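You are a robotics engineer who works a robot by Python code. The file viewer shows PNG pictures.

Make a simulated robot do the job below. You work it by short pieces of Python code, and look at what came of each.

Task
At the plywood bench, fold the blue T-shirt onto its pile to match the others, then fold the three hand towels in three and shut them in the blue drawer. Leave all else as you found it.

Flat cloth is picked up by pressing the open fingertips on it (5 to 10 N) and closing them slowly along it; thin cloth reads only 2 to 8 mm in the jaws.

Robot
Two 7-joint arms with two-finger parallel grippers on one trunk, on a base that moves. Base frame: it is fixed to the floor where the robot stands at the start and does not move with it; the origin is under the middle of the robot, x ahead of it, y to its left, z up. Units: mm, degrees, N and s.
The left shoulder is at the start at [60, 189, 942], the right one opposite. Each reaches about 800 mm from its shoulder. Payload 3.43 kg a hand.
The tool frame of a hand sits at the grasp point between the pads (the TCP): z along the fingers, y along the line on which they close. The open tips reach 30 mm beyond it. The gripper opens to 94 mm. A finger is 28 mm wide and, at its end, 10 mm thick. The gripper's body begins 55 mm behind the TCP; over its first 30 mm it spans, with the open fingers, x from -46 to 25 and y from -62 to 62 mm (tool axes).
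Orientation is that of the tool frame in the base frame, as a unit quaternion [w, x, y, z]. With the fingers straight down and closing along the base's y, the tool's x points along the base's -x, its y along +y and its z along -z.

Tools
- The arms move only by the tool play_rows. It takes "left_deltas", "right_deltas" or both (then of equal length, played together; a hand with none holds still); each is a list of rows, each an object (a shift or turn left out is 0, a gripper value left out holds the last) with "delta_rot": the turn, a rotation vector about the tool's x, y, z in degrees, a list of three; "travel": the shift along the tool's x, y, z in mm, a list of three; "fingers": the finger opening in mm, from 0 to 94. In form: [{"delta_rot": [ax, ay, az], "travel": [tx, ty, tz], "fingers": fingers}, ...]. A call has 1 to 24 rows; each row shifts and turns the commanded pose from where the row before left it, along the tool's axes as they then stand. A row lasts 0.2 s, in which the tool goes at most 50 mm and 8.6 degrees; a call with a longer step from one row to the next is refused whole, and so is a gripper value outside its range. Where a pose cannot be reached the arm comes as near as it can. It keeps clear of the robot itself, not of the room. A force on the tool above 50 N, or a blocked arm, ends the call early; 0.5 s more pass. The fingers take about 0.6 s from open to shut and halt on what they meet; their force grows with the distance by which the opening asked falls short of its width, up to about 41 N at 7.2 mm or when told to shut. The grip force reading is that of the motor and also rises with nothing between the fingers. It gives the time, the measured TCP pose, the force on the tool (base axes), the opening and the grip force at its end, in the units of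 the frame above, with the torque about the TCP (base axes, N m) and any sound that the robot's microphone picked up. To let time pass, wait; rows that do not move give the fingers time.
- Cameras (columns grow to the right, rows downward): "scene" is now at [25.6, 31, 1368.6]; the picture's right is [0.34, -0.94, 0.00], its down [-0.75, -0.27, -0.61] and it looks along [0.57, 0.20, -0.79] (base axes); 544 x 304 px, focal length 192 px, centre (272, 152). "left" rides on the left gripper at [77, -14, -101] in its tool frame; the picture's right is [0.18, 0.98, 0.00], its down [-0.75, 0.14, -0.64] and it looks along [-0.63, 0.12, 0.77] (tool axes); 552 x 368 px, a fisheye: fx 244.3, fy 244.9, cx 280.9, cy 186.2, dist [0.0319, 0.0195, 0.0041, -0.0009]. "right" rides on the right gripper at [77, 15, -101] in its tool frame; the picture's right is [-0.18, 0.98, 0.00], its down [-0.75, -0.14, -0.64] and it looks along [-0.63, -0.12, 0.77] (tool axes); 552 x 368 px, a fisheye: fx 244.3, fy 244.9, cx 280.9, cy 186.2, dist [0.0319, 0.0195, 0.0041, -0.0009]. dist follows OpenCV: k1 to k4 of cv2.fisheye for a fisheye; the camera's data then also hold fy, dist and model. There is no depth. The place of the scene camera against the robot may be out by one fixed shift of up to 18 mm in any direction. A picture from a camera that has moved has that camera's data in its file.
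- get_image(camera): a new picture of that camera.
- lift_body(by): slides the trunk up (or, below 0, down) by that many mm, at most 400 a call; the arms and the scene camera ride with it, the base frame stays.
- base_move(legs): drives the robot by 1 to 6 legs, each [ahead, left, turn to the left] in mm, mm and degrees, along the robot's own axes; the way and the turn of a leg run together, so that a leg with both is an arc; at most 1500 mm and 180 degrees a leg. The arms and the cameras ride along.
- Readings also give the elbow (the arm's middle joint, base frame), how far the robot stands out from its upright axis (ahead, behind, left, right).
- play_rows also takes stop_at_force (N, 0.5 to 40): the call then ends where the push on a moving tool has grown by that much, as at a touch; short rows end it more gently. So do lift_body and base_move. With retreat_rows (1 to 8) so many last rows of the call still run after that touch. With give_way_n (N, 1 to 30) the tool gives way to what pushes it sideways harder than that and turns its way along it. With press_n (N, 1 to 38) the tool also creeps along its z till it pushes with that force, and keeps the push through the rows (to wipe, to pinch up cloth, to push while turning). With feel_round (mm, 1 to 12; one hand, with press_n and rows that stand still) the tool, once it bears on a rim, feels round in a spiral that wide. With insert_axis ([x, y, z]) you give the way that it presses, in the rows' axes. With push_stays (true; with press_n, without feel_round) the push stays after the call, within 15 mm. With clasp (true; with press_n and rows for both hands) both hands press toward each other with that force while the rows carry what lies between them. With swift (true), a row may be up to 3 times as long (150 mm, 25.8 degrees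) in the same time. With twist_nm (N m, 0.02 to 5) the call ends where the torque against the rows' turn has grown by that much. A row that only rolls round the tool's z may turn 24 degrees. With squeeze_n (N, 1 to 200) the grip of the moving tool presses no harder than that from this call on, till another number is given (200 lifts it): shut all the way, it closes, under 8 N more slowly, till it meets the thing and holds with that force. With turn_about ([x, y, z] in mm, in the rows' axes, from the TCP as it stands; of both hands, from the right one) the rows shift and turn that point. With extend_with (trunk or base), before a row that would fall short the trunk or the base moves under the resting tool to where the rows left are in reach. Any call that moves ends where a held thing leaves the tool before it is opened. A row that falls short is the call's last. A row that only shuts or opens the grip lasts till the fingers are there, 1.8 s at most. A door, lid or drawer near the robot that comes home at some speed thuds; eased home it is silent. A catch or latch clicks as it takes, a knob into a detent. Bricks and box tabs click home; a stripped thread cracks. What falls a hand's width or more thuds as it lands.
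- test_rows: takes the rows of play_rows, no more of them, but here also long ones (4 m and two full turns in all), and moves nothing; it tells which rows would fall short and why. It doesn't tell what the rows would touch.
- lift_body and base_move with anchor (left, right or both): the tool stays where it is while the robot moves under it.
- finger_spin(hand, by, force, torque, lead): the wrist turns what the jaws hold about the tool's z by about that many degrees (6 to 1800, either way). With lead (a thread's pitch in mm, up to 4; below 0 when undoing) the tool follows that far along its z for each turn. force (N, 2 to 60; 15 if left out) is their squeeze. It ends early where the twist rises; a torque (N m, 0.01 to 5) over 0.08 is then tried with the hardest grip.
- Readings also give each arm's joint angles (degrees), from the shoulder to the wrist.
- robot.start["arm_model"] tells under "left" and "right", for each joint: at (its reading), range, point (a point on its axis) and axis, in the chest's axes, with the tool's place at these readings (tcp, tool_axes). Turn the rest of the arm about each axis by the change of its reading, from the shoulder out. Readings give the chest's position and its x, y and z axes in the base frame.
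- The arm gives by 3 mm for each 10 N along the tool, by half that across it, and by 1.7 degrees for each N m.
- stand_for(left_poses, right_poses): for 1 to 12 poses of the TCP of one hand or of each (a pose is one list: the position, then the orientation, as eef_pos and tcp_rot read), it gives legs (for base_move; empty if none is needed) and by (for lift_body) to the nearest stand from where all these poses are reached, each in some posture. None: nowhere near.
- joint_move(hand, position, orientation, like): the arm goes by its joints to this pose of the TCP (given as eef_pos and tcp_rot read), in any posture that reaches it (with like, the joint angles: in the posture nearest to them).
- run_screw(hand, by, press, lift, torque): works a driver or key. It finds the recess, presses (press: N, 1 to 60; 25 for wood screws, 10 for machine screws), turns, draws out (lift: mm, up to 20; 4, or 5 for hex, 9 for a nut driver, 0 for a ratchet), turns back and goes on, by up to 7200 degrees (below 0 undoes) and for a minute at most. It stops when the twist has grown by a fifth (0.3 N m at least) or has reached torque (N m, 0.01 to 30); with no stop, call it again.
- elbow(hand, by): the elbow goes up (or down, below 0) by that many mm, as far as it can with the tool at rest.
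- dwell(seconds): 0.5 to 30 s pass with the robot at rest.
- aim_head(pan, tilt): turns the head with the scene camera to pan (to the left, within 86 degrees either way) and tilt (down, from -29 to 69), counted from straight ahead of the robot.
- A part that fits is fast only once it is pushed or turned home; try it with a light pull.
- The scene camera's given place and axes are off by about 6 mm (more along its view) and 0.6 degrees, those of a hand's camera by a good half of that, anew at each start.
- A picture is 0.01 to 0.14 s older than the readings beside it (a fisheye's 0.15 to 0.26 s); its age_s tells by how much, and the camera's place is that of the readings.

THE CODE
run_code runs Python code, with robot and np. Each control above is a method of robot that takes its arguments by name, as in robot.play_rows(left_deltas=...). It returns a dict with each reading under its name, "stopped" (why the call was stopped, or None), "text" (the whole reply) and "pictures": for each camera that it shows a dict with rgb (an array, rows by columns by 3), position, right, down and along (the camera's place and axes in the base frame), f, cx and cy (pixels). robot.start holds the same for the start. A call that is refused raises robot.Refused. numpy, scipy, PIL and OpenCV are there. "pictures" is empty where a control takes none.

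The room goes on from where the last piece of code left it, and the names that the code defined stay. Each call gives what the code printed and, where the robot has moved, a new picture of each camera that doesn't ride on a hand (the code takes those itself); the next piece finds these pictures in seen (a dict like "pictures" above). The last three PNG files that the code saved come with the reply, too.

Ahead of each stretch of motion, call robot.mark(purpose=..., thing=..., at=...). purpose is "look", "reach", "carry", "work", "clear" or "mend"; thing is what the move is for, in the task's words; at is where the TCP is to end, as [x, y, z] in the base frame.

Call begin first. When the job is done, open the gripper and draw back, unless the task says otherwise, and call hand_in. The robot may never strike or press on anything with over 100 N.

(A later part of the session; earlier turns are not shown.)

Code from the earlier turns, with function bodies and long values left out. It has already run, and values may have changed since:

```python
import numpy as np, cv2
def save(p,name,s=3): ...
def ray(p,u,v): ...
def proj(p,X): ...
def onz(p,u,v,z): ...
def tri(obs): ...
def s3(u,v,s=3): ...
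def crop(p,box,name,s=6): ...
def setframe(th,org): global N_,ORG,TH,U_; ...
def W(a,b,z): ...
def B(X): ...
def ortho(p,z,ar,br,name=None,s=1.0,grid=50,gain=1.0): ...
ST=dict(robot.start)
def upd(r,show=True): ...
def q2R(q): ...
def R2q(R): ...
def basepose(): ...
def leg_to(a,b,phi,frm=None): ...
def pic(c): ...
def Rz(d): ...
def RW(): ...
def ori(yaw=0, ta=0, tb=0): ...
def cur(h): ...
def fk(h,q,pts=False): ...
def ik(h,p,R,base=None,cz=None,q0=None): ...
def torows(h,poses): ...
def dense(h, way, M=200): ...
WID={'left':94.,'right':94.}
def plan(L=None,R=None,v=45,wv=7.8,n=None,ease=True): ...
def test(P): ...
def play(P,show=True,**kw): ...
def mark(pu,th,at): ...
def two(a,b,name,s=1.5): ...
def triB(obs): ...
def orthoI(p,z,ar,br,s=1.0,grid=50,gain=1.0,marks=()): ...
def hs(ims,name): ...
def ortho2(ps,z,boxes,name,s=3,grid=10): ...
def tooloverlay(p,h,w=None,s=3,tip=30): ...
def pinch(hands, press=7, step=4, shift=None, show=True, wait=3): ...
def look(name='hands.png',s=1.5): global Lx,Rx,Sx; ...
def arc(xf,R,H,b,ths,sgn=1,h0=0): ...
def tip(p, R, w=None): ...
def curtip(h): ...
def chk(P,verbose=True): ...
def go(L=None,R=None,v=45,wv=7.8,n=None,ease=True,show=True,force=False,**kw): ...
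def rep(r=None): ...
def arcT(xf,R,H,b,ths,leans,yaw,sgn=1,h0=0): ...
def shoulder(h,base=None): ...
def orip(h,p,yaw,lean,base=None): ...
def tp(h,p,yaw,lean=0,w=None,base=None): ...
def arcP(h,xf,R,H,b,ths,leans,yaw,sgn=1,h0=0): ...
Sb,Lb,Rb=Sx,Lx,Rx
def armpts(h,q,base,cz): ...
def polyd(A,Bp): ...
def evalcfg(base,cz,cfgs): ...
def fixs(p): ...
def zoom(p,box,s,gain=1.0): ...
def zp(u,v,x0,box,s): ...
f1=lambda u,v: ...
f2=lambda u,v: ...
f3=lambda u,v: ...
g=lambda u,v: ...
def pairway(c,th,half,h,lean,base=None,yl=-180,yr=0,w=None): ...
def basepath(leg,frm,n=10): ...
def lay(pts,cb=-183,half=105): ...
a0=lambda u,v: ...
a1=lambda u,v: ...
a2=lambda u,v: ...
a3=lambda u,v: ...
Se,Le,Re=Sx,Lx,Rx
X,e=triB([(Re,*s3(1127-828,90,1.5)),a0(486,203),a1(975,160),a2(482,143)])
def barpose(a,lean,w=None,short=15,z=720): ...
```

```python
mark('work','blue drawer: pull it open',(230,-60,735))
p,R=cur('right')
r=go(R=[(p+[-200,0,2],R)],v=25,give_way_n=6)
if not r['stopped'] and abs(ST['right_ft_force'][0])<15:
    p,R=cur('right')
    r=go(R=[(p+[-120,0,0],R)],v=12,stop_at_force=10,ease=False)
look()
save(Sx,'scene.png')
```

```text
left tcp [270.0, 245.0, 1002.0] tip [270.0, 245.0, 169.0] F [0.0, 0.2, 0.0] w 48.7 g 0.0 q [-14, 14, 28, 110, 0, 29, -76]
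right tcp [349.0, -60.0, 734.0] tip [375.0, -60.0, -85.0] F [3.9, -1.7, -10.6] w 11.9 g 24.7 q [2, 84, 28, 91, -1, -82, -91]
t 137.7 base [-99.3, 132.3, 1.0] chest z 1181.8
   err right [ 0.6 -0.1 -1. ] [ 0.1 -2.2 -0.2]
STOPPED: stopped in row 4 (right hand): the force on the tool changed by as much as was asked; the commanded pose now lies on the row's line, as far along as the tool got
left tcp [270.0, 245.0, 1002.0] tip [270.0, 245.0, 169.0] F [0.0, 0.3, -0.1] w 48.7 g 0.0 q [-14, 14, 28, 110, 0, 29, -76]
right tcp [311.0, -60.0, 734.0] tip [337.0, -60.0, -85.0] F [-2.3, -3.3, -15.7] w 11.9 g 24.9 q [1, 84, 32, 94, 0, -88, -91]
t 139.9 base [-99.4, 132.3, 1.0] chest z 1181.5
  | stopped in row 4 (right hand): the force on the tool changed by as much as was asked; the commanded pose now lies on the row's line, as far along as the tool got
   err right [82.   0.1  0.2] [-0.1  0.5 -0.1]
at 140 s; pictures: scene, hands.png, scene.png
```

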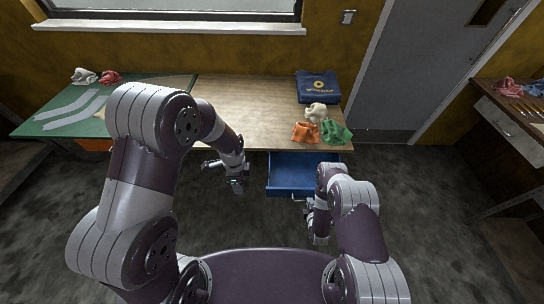

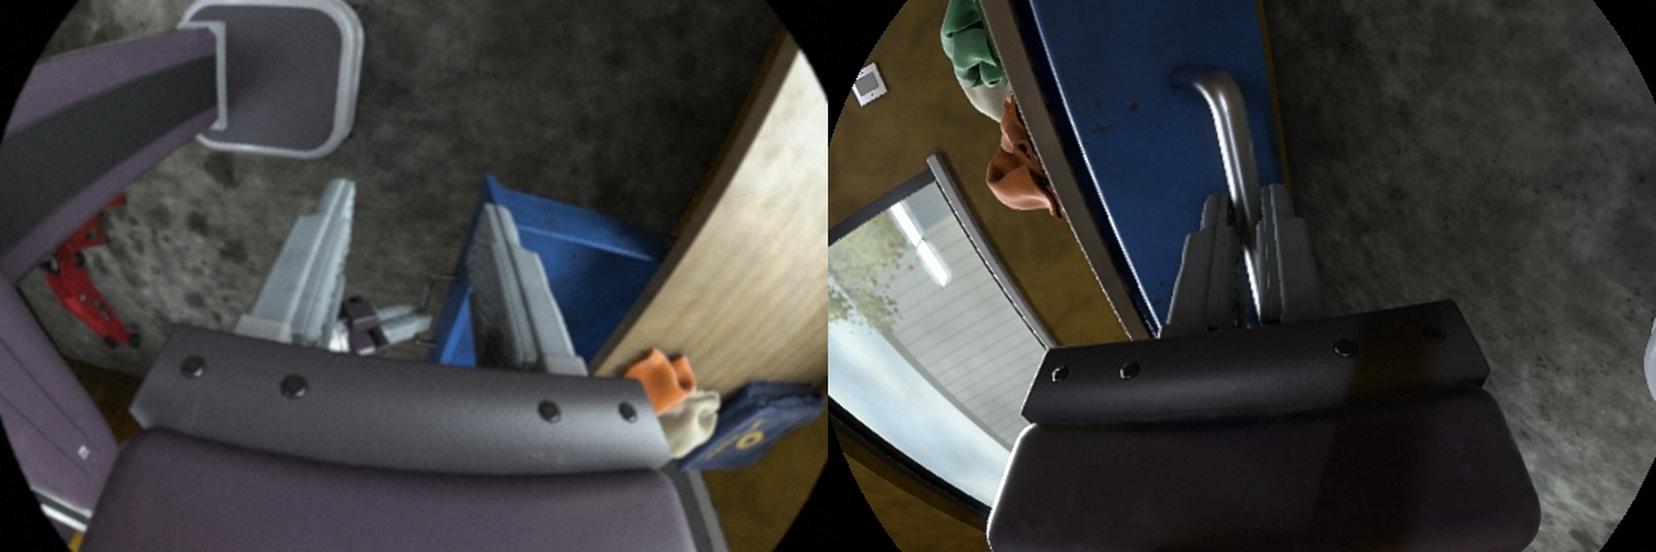

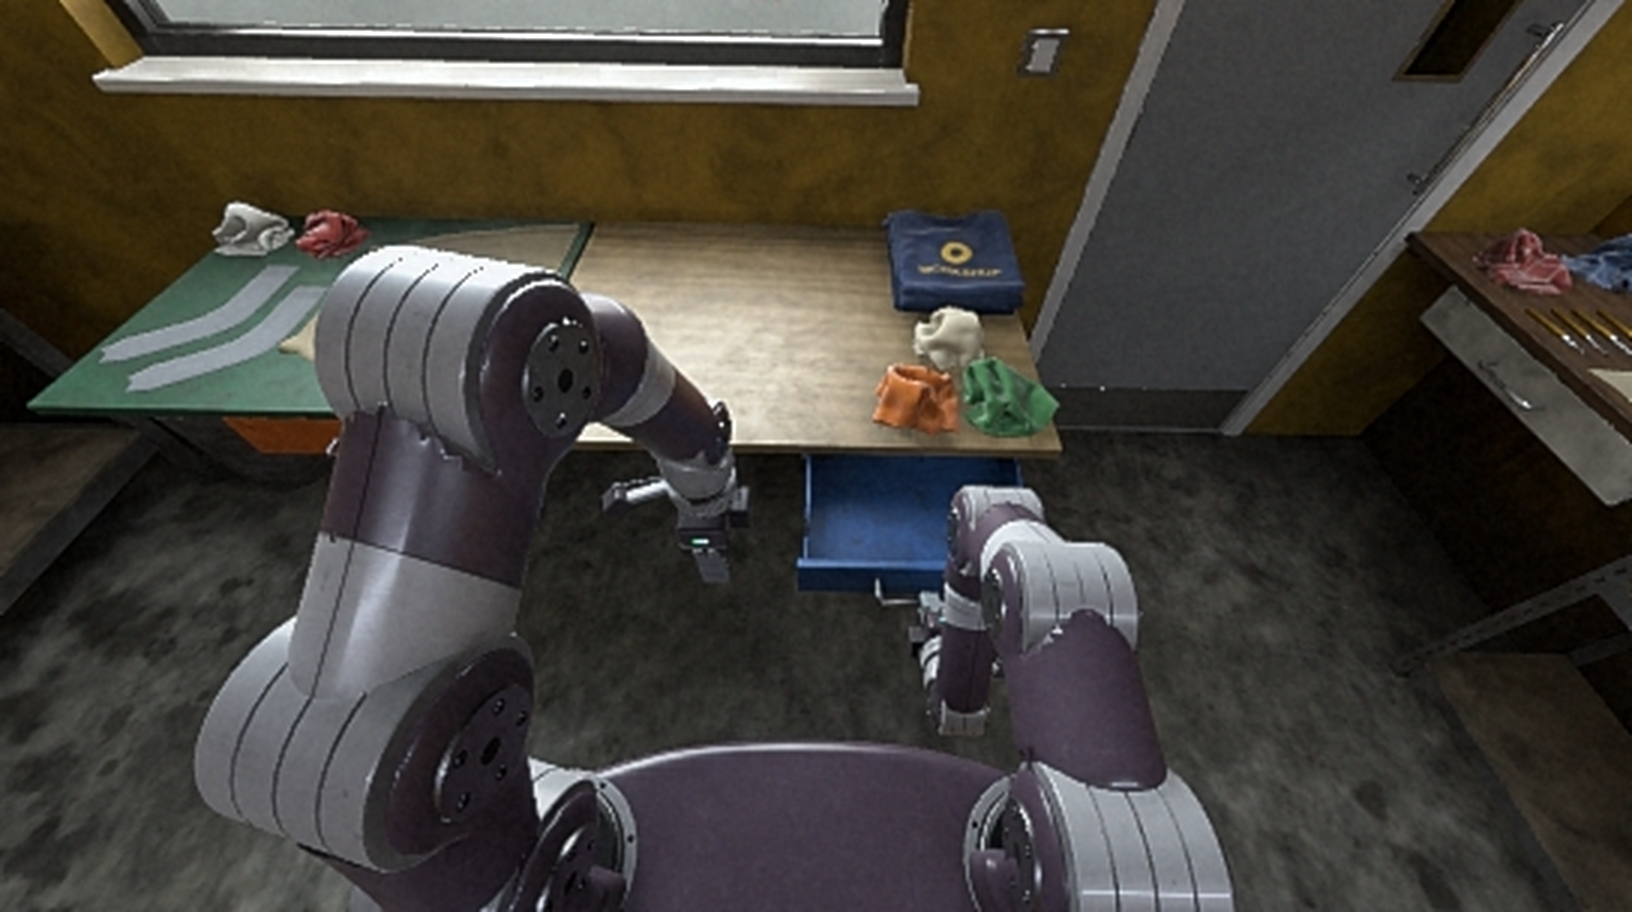

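```python
p,R=cur('right')
r=go(R=[(p+[-25,0,-3],R),(p+[-95,0,-4.5],R)],v=12,stop_at_force=14,ease=False)
look()
```

```text
STOPPED: stopped in row 6 (right hand): the force on the tool changed by as much as was asked; the commanded pose now lies on the row's line, as far along as the tool got
left tcp [270.0, 245.0, 1002.0] tip [270.0, 245.0, 169.0] F [0.1, 0.5, 0.2] w 48.7 g 0.1 q [-14, 14, 28, 110, 0, 29, -76]
right tcp [262.0, -60.0, 734.0] tip [288.0, -60.0, -85.0] F [-2.7, 0.3, -14.2] w 11.9 g 25.0 q [2, 86, 37, 95, -1, -97, -91]
t 143.0 base [-99.4, 132.4, 1.0] chest z 1181.4
  | stopped in row 6 (right hand): the force on the tool changed by as much as was asked; the commanded pose now lies on the row's line, as far along as the tool got
   err right [45.8 -0.1  4.5] [ 0.1 -0.4  0. ]
at 143 s; pictures: scene, hands.png
```

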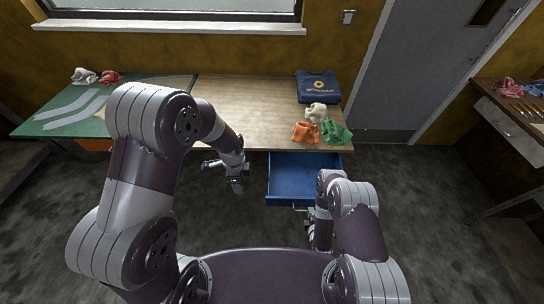

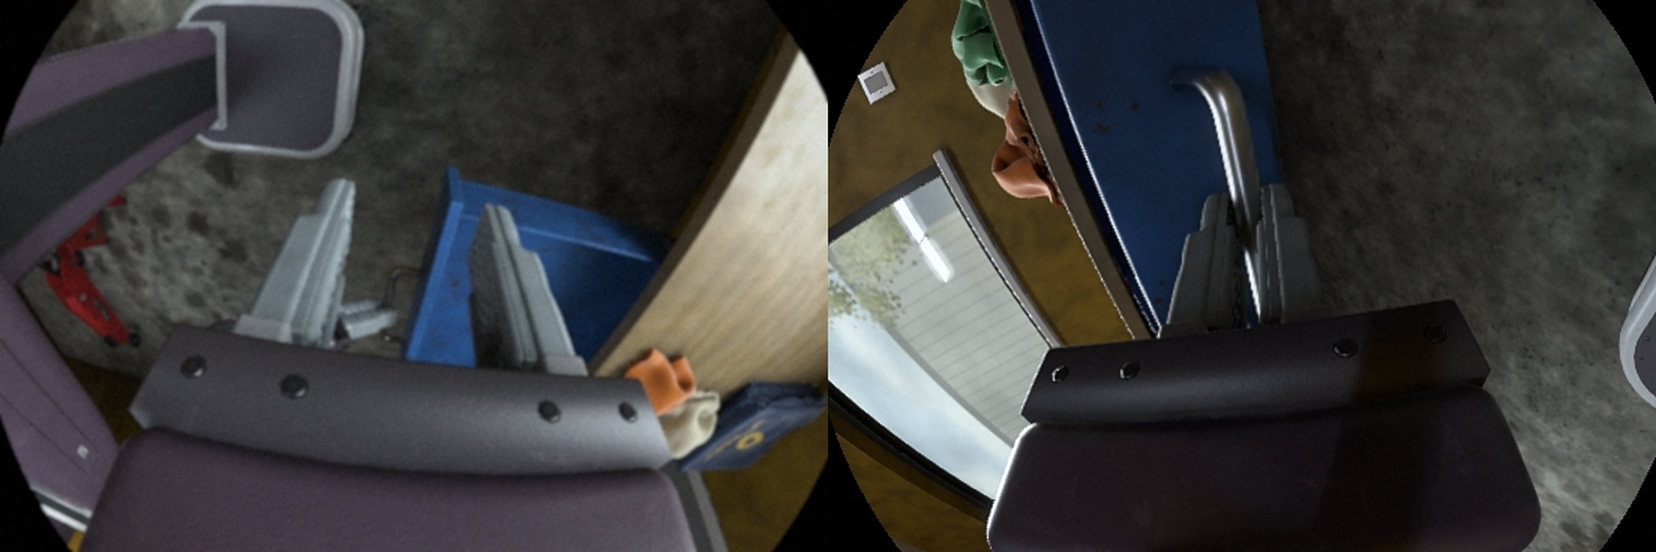

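```python
mark('clear','blue drawer: let go of the handle',(230,0,1000))
p,R=cur('right')
upd(robot.play_rows(right_deltas=[{'fingers':34}],squeeze_n=200),False); WID['right']=34.
go(R=[(p-32*R[:,2],R,34),tp('right',(245,-50,0),90,35,40),tp('right',(270,-15,110),90,8,44),tp('right',(290,0,165),90,0,44)])
mark('reach','orange hand towel',(655,25,860))
r=upd(robot.base_move(legs=[leg_to(280,-20,0)]))
look()
hs([orthoI(p,825,(560,1000),(-380,100),1.6,20,1.2) for p in (Lx,Rx)],'o1.png')
Sf,Lf,Rf=Sx,Lx,Rx
```

```text
left tcp [270.0, 246.0, 1002.0] tip [270.0, 246.0, 169.0] F [-0.3, 0.3, 0.1] w 48.7 g 0.1 q [-14, 14, 28, 110, 0, 29, -76]
right tcp [286.0, 1.0, 998.0] tip [287.0, 1.0, 166.0] F [0.0, -0.4, 0.2] w 42.6 g 0.2 q [-9, 32, -3, 128, -1, 22, -79]
t 147.3 base [-99.3, 132.3, 1.0] chest z 1181.7
   err right [-3.7  1.   0.5] [-0.1 -1.1 -0.3]
left tcp [649.0, 85.0, 1002.0] tip [649.0, 85.0, 169.0] F [-0.2, 0.5, 0.1] w 48.7 g 0.1 q [-14, 15, 28, 110, 0, 29, -76]
right tcp [660.0, -160.0, 998.0] tip [661.0, -160.0, 165.0] F [0.4, -0.2, 0.2] w 42.6 g 0.1 q [-9, 32, -3, 128, -1, 22, -79]
t 150.3 base [273.0, -20.5, -0.4] chest z 1181.8
at 150 s; pictures: scene, hands.png, o1.png
```

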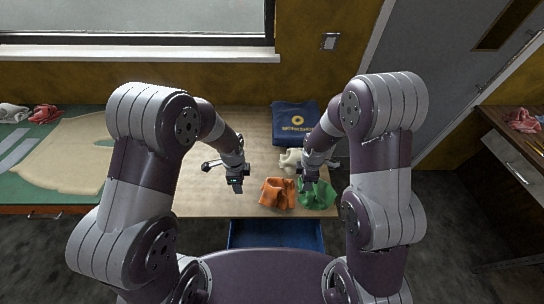

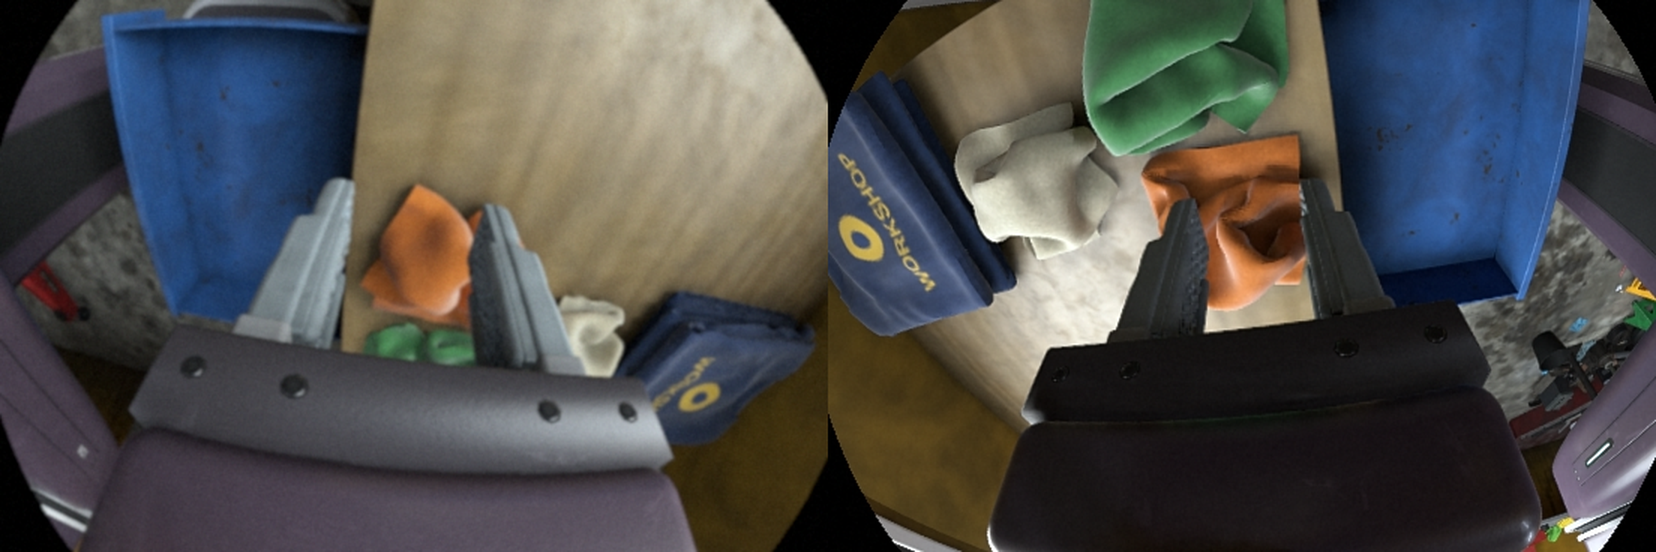

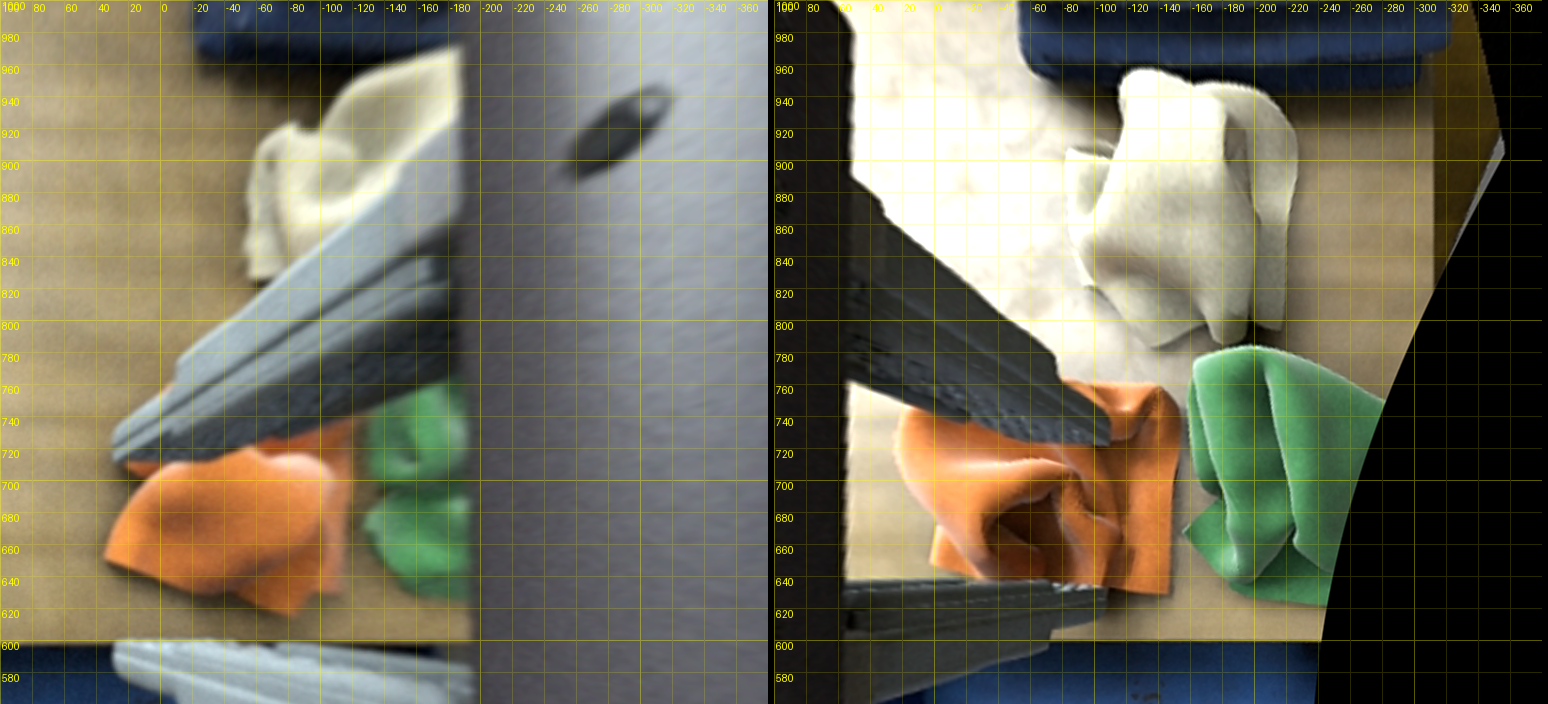

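```python
hs([np.rot90(zoom(Re,(15,0,175,215),5,2.2),-1)],'c1.png')
hs([zoom(Lf,(225,105,345,235),6,1.1),zoom(Rf,(195,75,335,220),6,1.3)],'c2.png')
hs([zoom(Sf,(250,140,345,220),9,1.2),zoom(Rb,(330,0,500,70),4,1.1)],'c3.png')
print('A',triB([(Lf,*s3(417,184,1.5)),(Rf,*s3(1301-828,285,1.5))]),'C',triB([(Lf,*s3(373,305,1.5)),(Rf,*s3(1297-828,136,1.5))]))
```

```text
A (array([650. ,  24.8, 802.3]), [3.3, 3.3]) C (array([ 629. , -135.6,  797.5]), [1.0, 1.0])
at 150 s; pictures: c1.png, c2.png, c3.png
```

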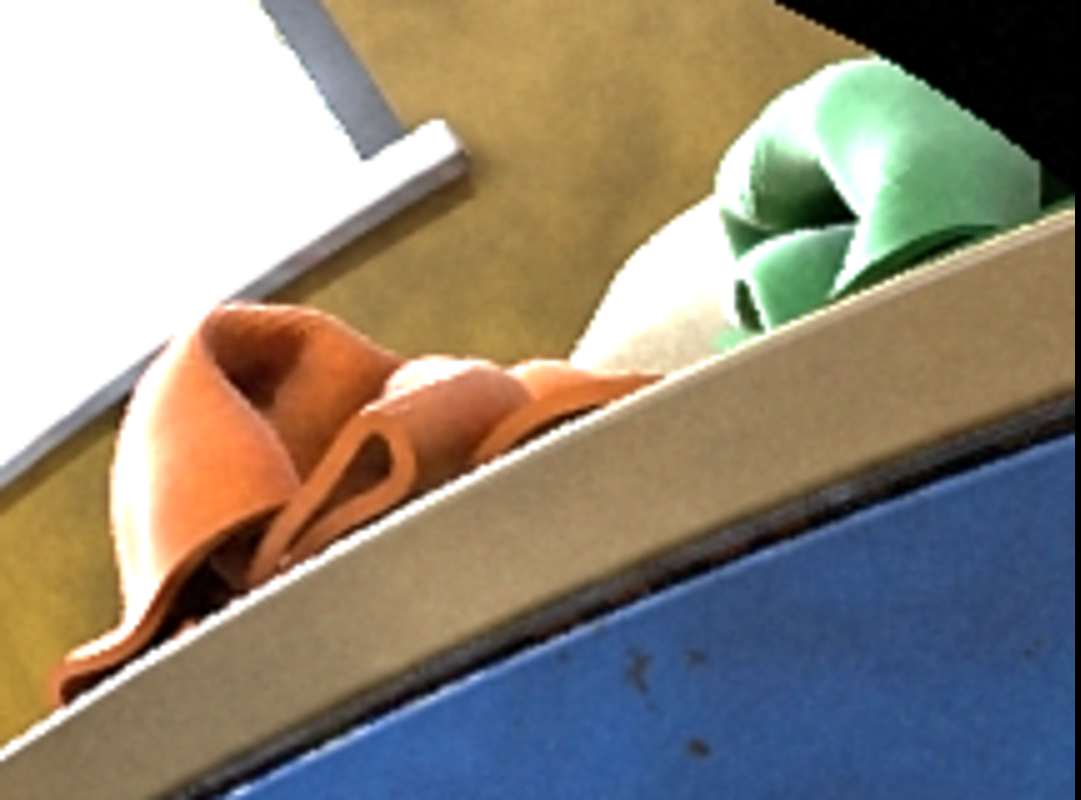

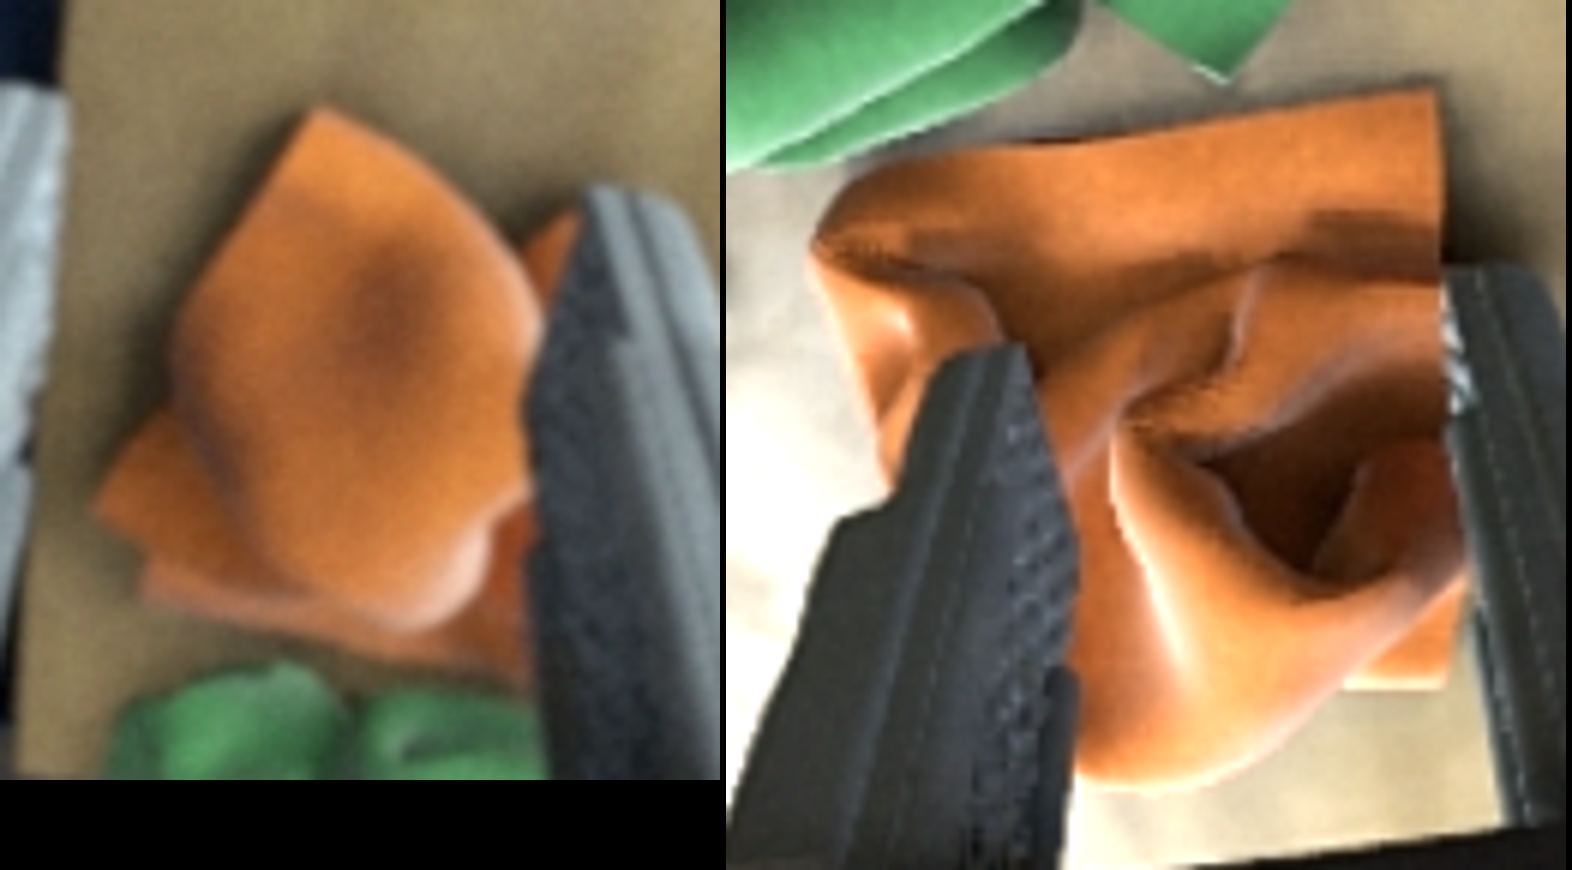

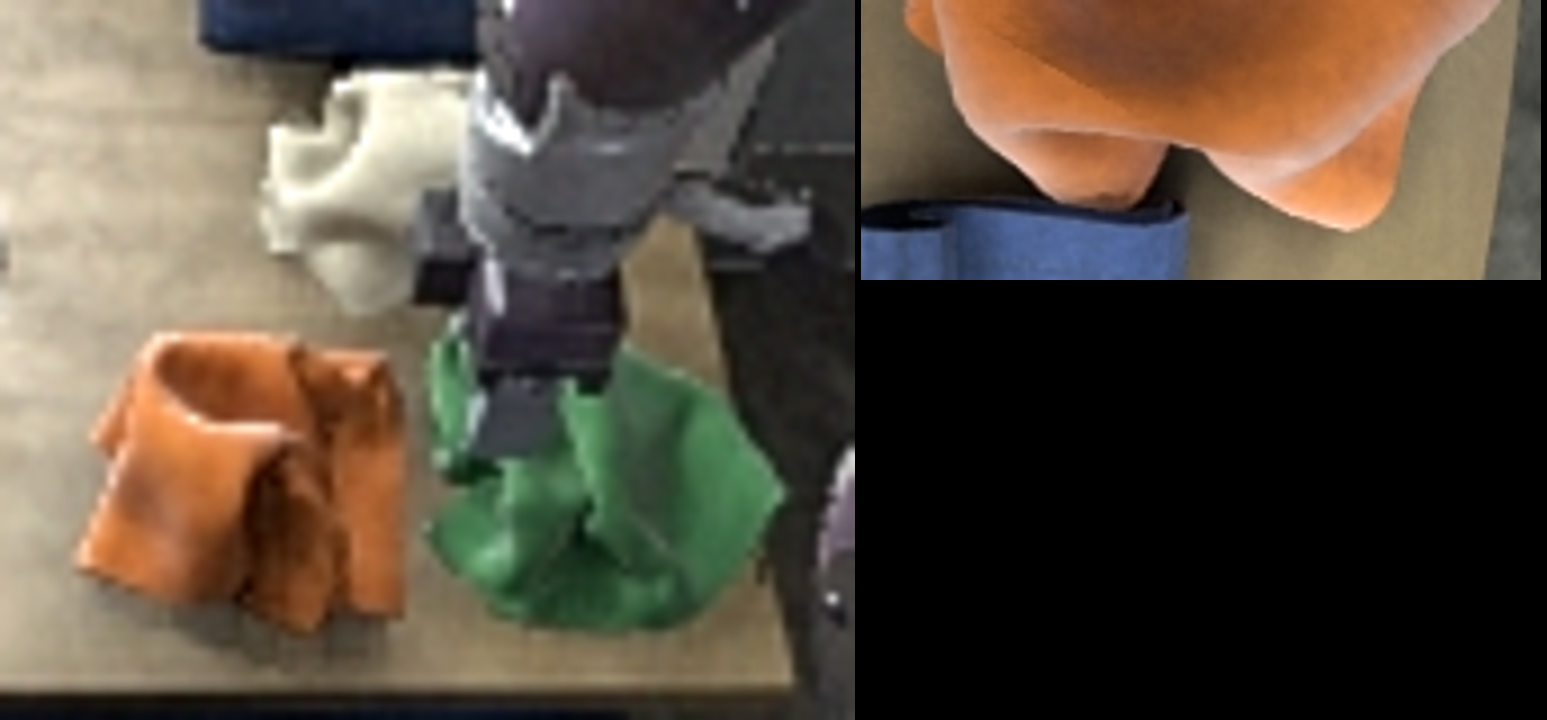

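```python
mark('reach','orange hand towel: its corner',(660,-120,835))
go(R=[tip((659,-123,60),ori(90),42),tip((659,-121,9),ori(90),42)],v=35,show=False)
look('h0.png')
mark('work','orange hand towel: pinch the corner',(675,-121,834))
pinch(['right'],shift={'right':(12,0,0)},wait=4)
look()
```

```text
left tcp [648.0, 86.0, 1002.0] tip [648.0, 86.0, 169.0] F [-0.2, 0.4, 0.1] w 48.7 g 0.1 q [-14, 15, 28, 110, 0, 29, -76]
right tcp [669.0, -121.0, 836.0] tip [669.0, -121.0, 3.0] F [-1.6, -1.0, 7.4] w 4.6 g 41.4 q [-15, 58, 6, 111, 3, 6, -79]
t 155.6 base [272.9, -20.5, -0.4] chest z 1181.7
at 156 s; pictures: scene, h0.png, hands.png
```

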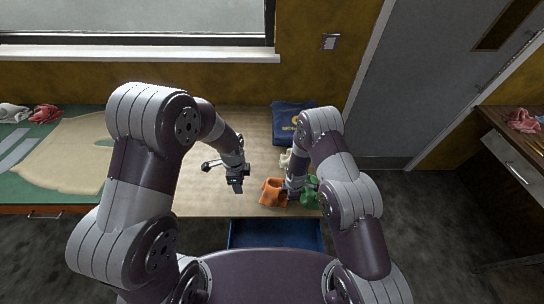

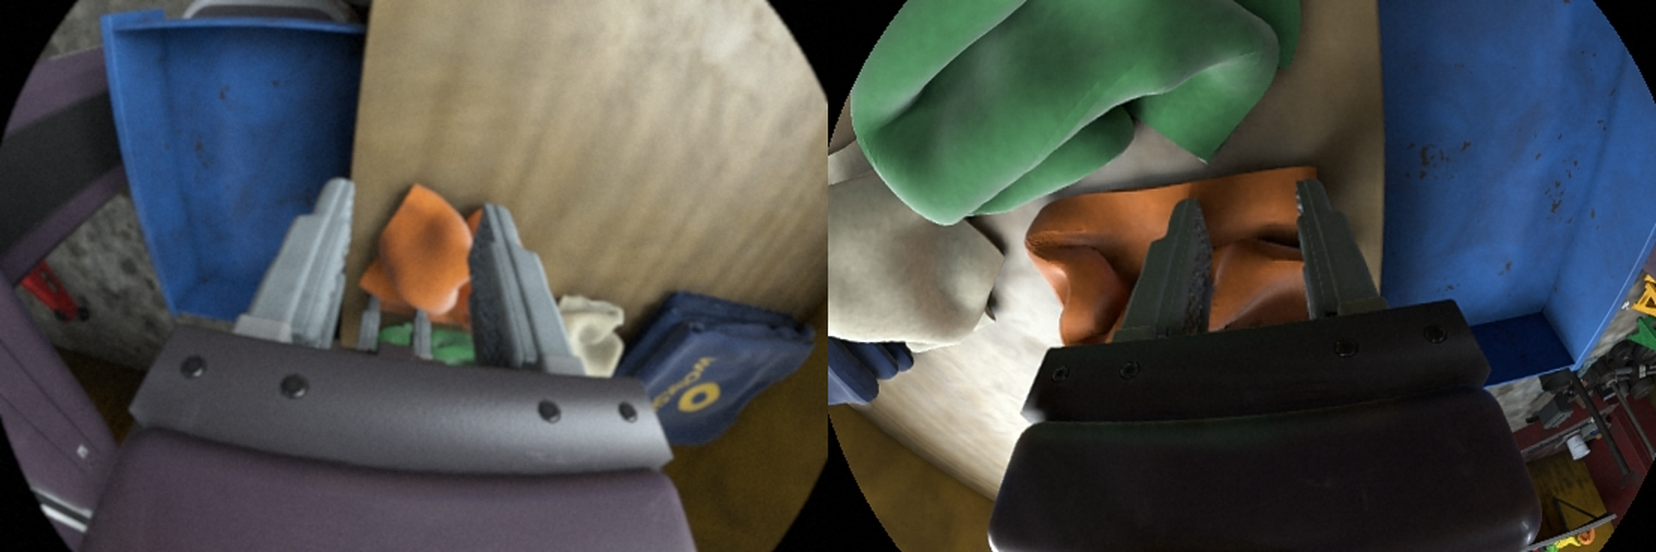

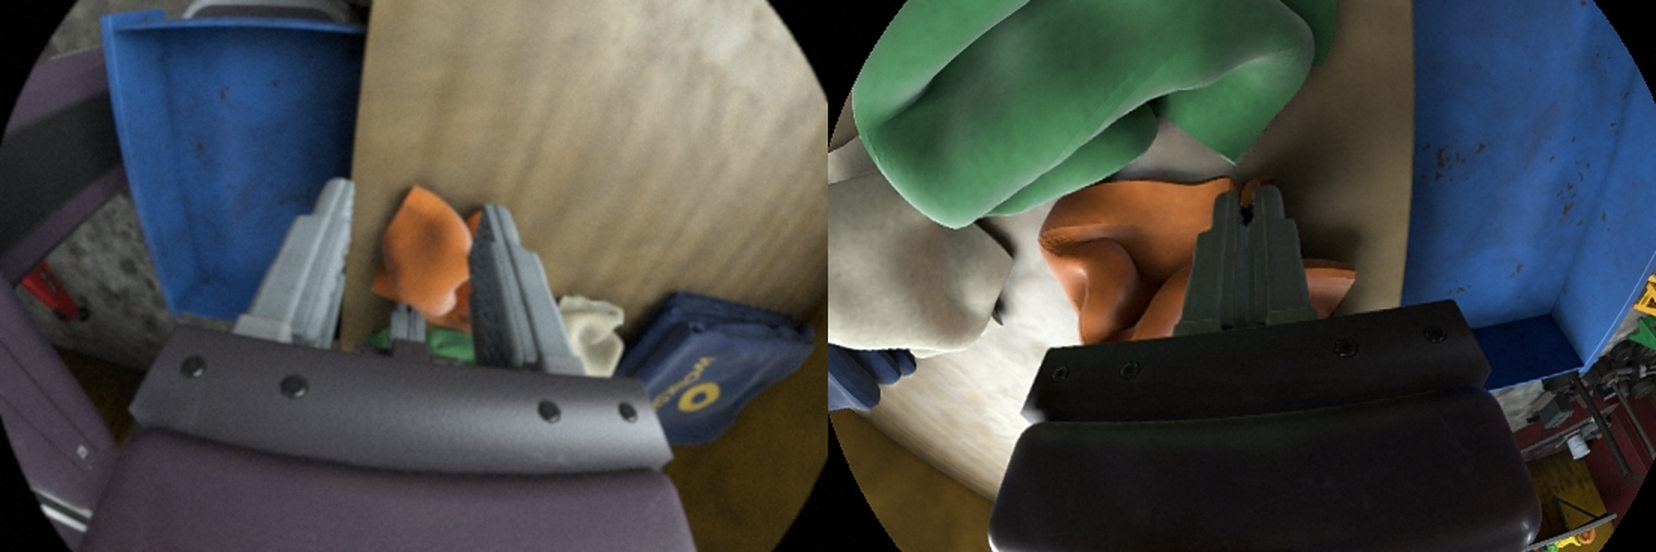

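```python
mark('carry','orange hand towel: lift it by its corner',(730,-60,1290))
r=upd(robot.lift_body(by=120),False)
go(L=[tip((660,140,270),ori(-90)),tip((690,200,250),ori(-90))],R=[tp('right',(690,-85,300),90,14),tp('right',(725,-50,470),90,40)],v=40)
look()
save(Sx,'scene.png')
```

```text
left tcp [690.0, 200.0, 1083.0] tip [690.0, 200.0, 250.0] F [-0.3, 0.4, 0.1] w 48.7 g 0.1 q [6, 23, 28, 102, 0, 26, -95]
right tcp [707.0, -56.0, 1296.0] tip [725.0, -49.0, 470.0] F [0.8, -0.2, -0.2] w 3.8 g 41.2 q [-23, 6, -5, 132, -3, 6, -65]
t 160.4 base [272.9, -20.5, -0.4] chest z 1301.4
   err left [-0.   0.5  0.4] [ 0.  0. -0.]
   err right [-0.1  1.3  0.4] [-0.3  0.1 -0.1]
at 161 s; pictures: scene, hands.png, scene.png
```

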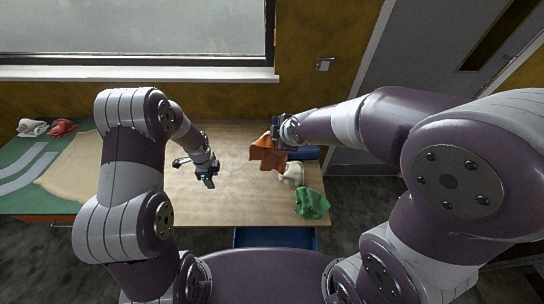

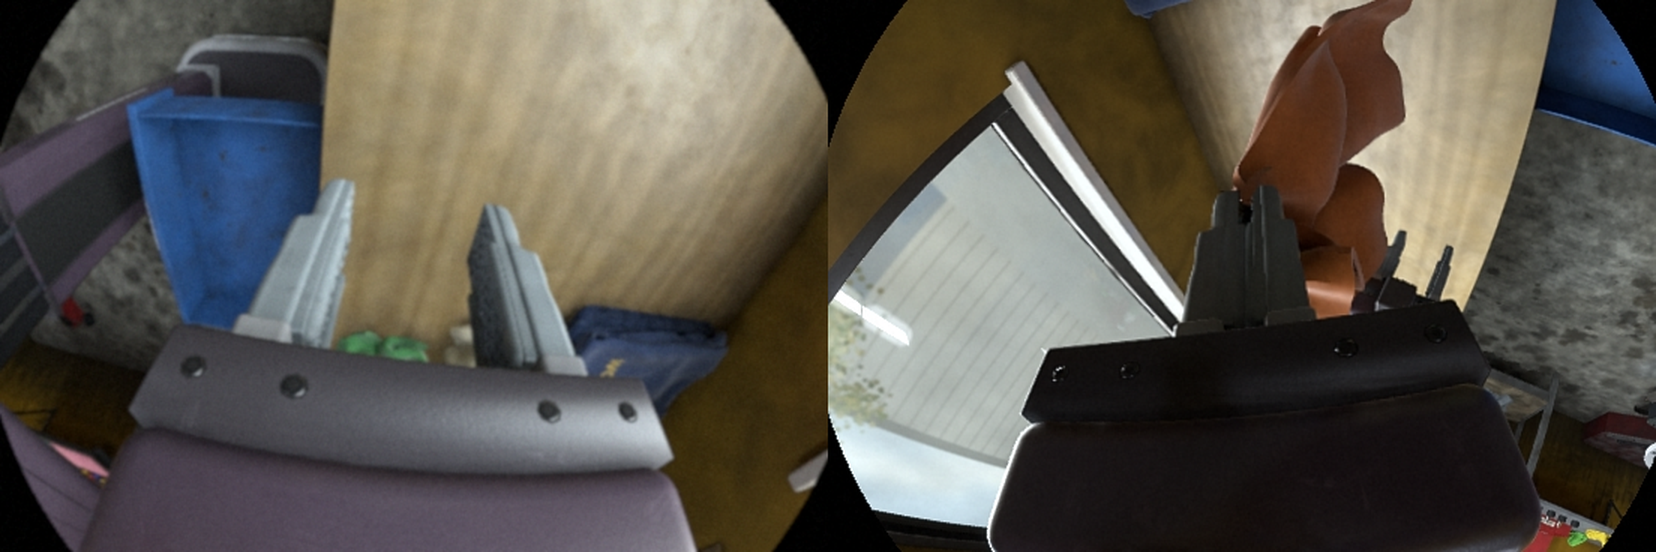

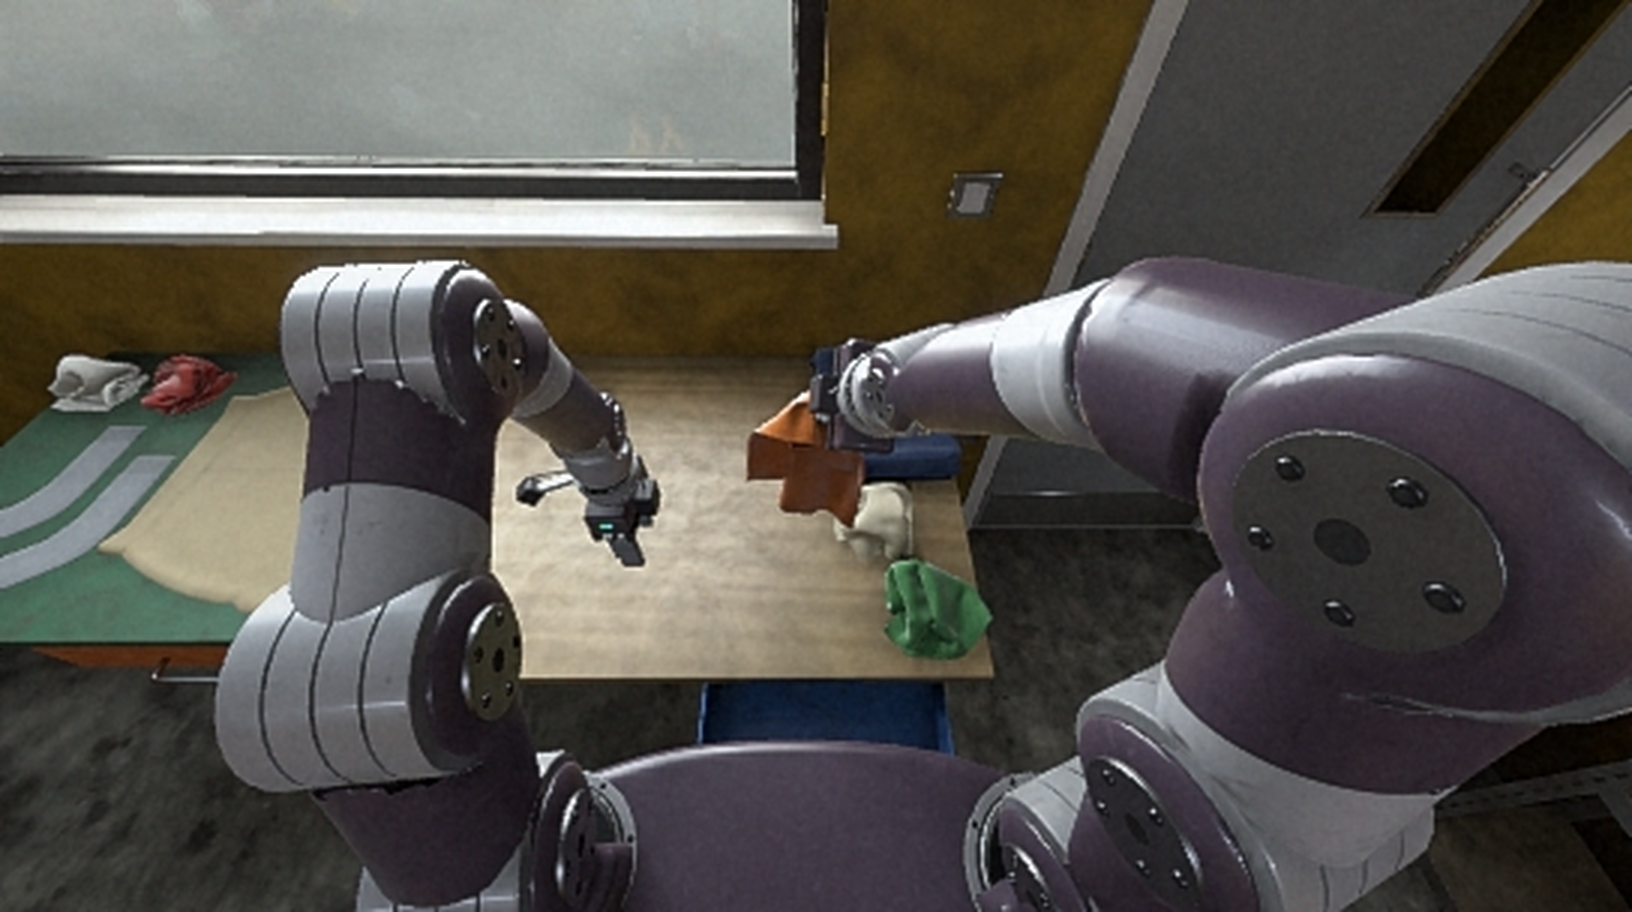

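```python
hs([zoom(Sx,(240,120,300,185),12,1.4),zoom(Rx,(255,0,410,225),4,1.8)],'c1.png')
print('low',triB([(Sx,*s3(852,525)),(Rx,*s3(1410-828,2,1.5))]),'2nd',triB([(Sx,*s3(780,512)),(Rx,*s3(1404-828,120,1.5))]))
```

```text
low (array([ 704.1,  -88.5, 1080.9]), [8.0, 8.0]) 2nd (array([7.0840e+02, 8.0000e-01, 1.0999e+03]), [2.6, 2.6])
at 161 s; pictures: c1.png
```

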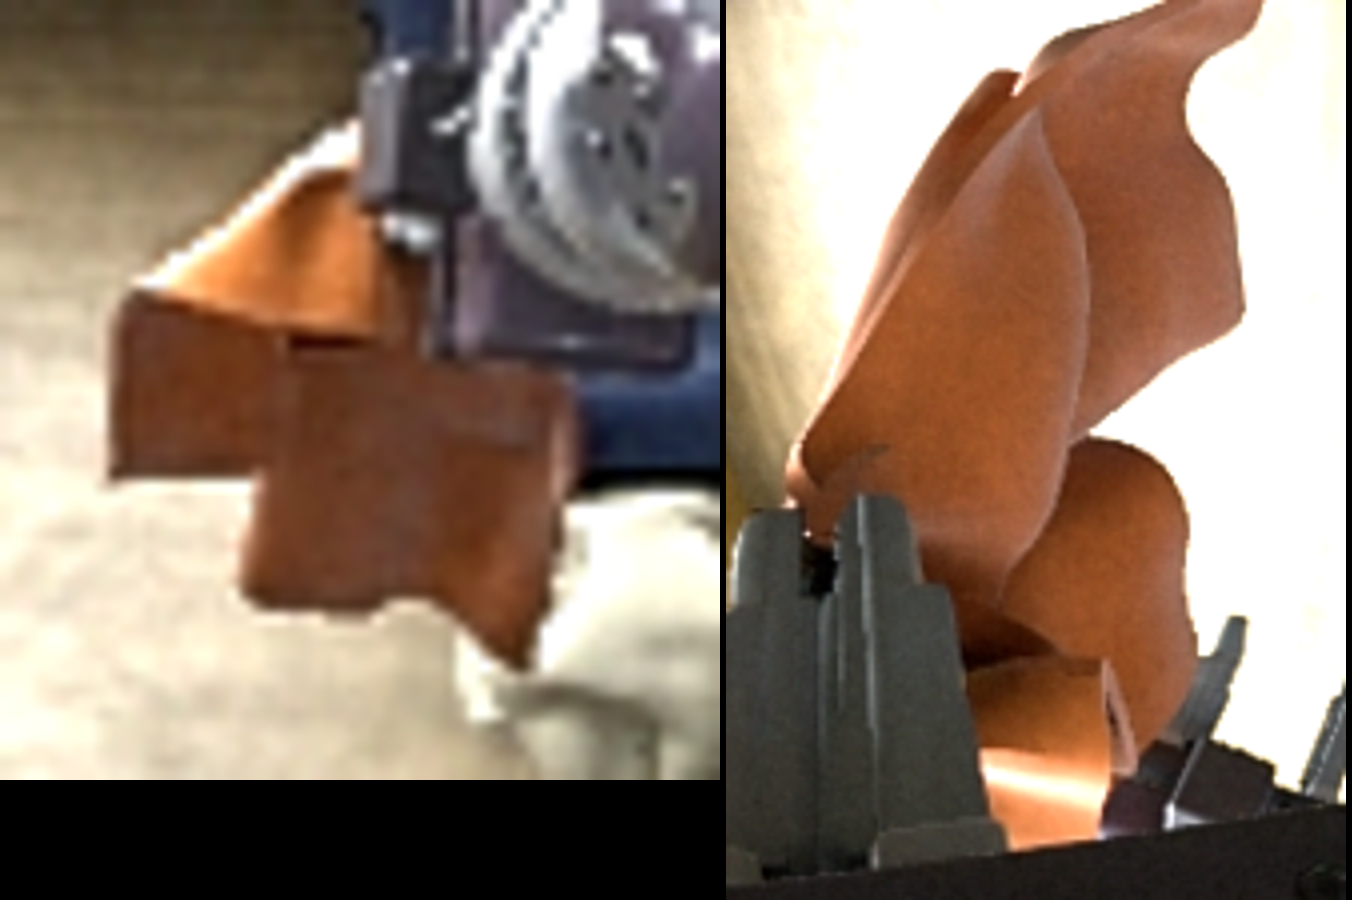

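```python
mark('work','orange hand towel: shake it out',(707,-56,1296))
def shake(hands,amp=140,n=3,lat=(0,0,0)):
    P={}
    for h in hands:
        p,R=cur(h); d=np.array([0,0,-amp],float)+np.array(lat,float); seq=[]
        for i in range(n): seq+=[(p+d,R,None),(p,R,None)]
        P[h]=seq+[(p,R,None)]
    return play(P,swift=True)
shake(['right'])
robot.dwell(seconds=0.6)
look()
hs([zoom(Sx,(235,120,305,200),10,1.4),zoom(Rx,(255,0,410,225),4,1.8)],'c1.png')
```

```text
left tcp [690.0, 200.0, 1084.0] tip [690.0, 200.0, 251.0] F [-0.2, 0.7, 0.3] w 48.7 g 0.1 q [6, 23, 28, 102, 0, 26, -95]
right tcp [706.0, -57.0, 1296.0] tip [724.0, -50.0, 469.0] F [1.3, -0.3, -0.5] w 3.8 g 41.0 q [-23, 3, 0, 130, -3, 6, -65]
t 166.9 base [272.9, -20.5, -0.4] chest z 1301.4
   err right [-1.  -1.1 -0.9] [ 0.  -0.  -0.1]
at 168 s; pictures: scene, hands.png, c1.png
```

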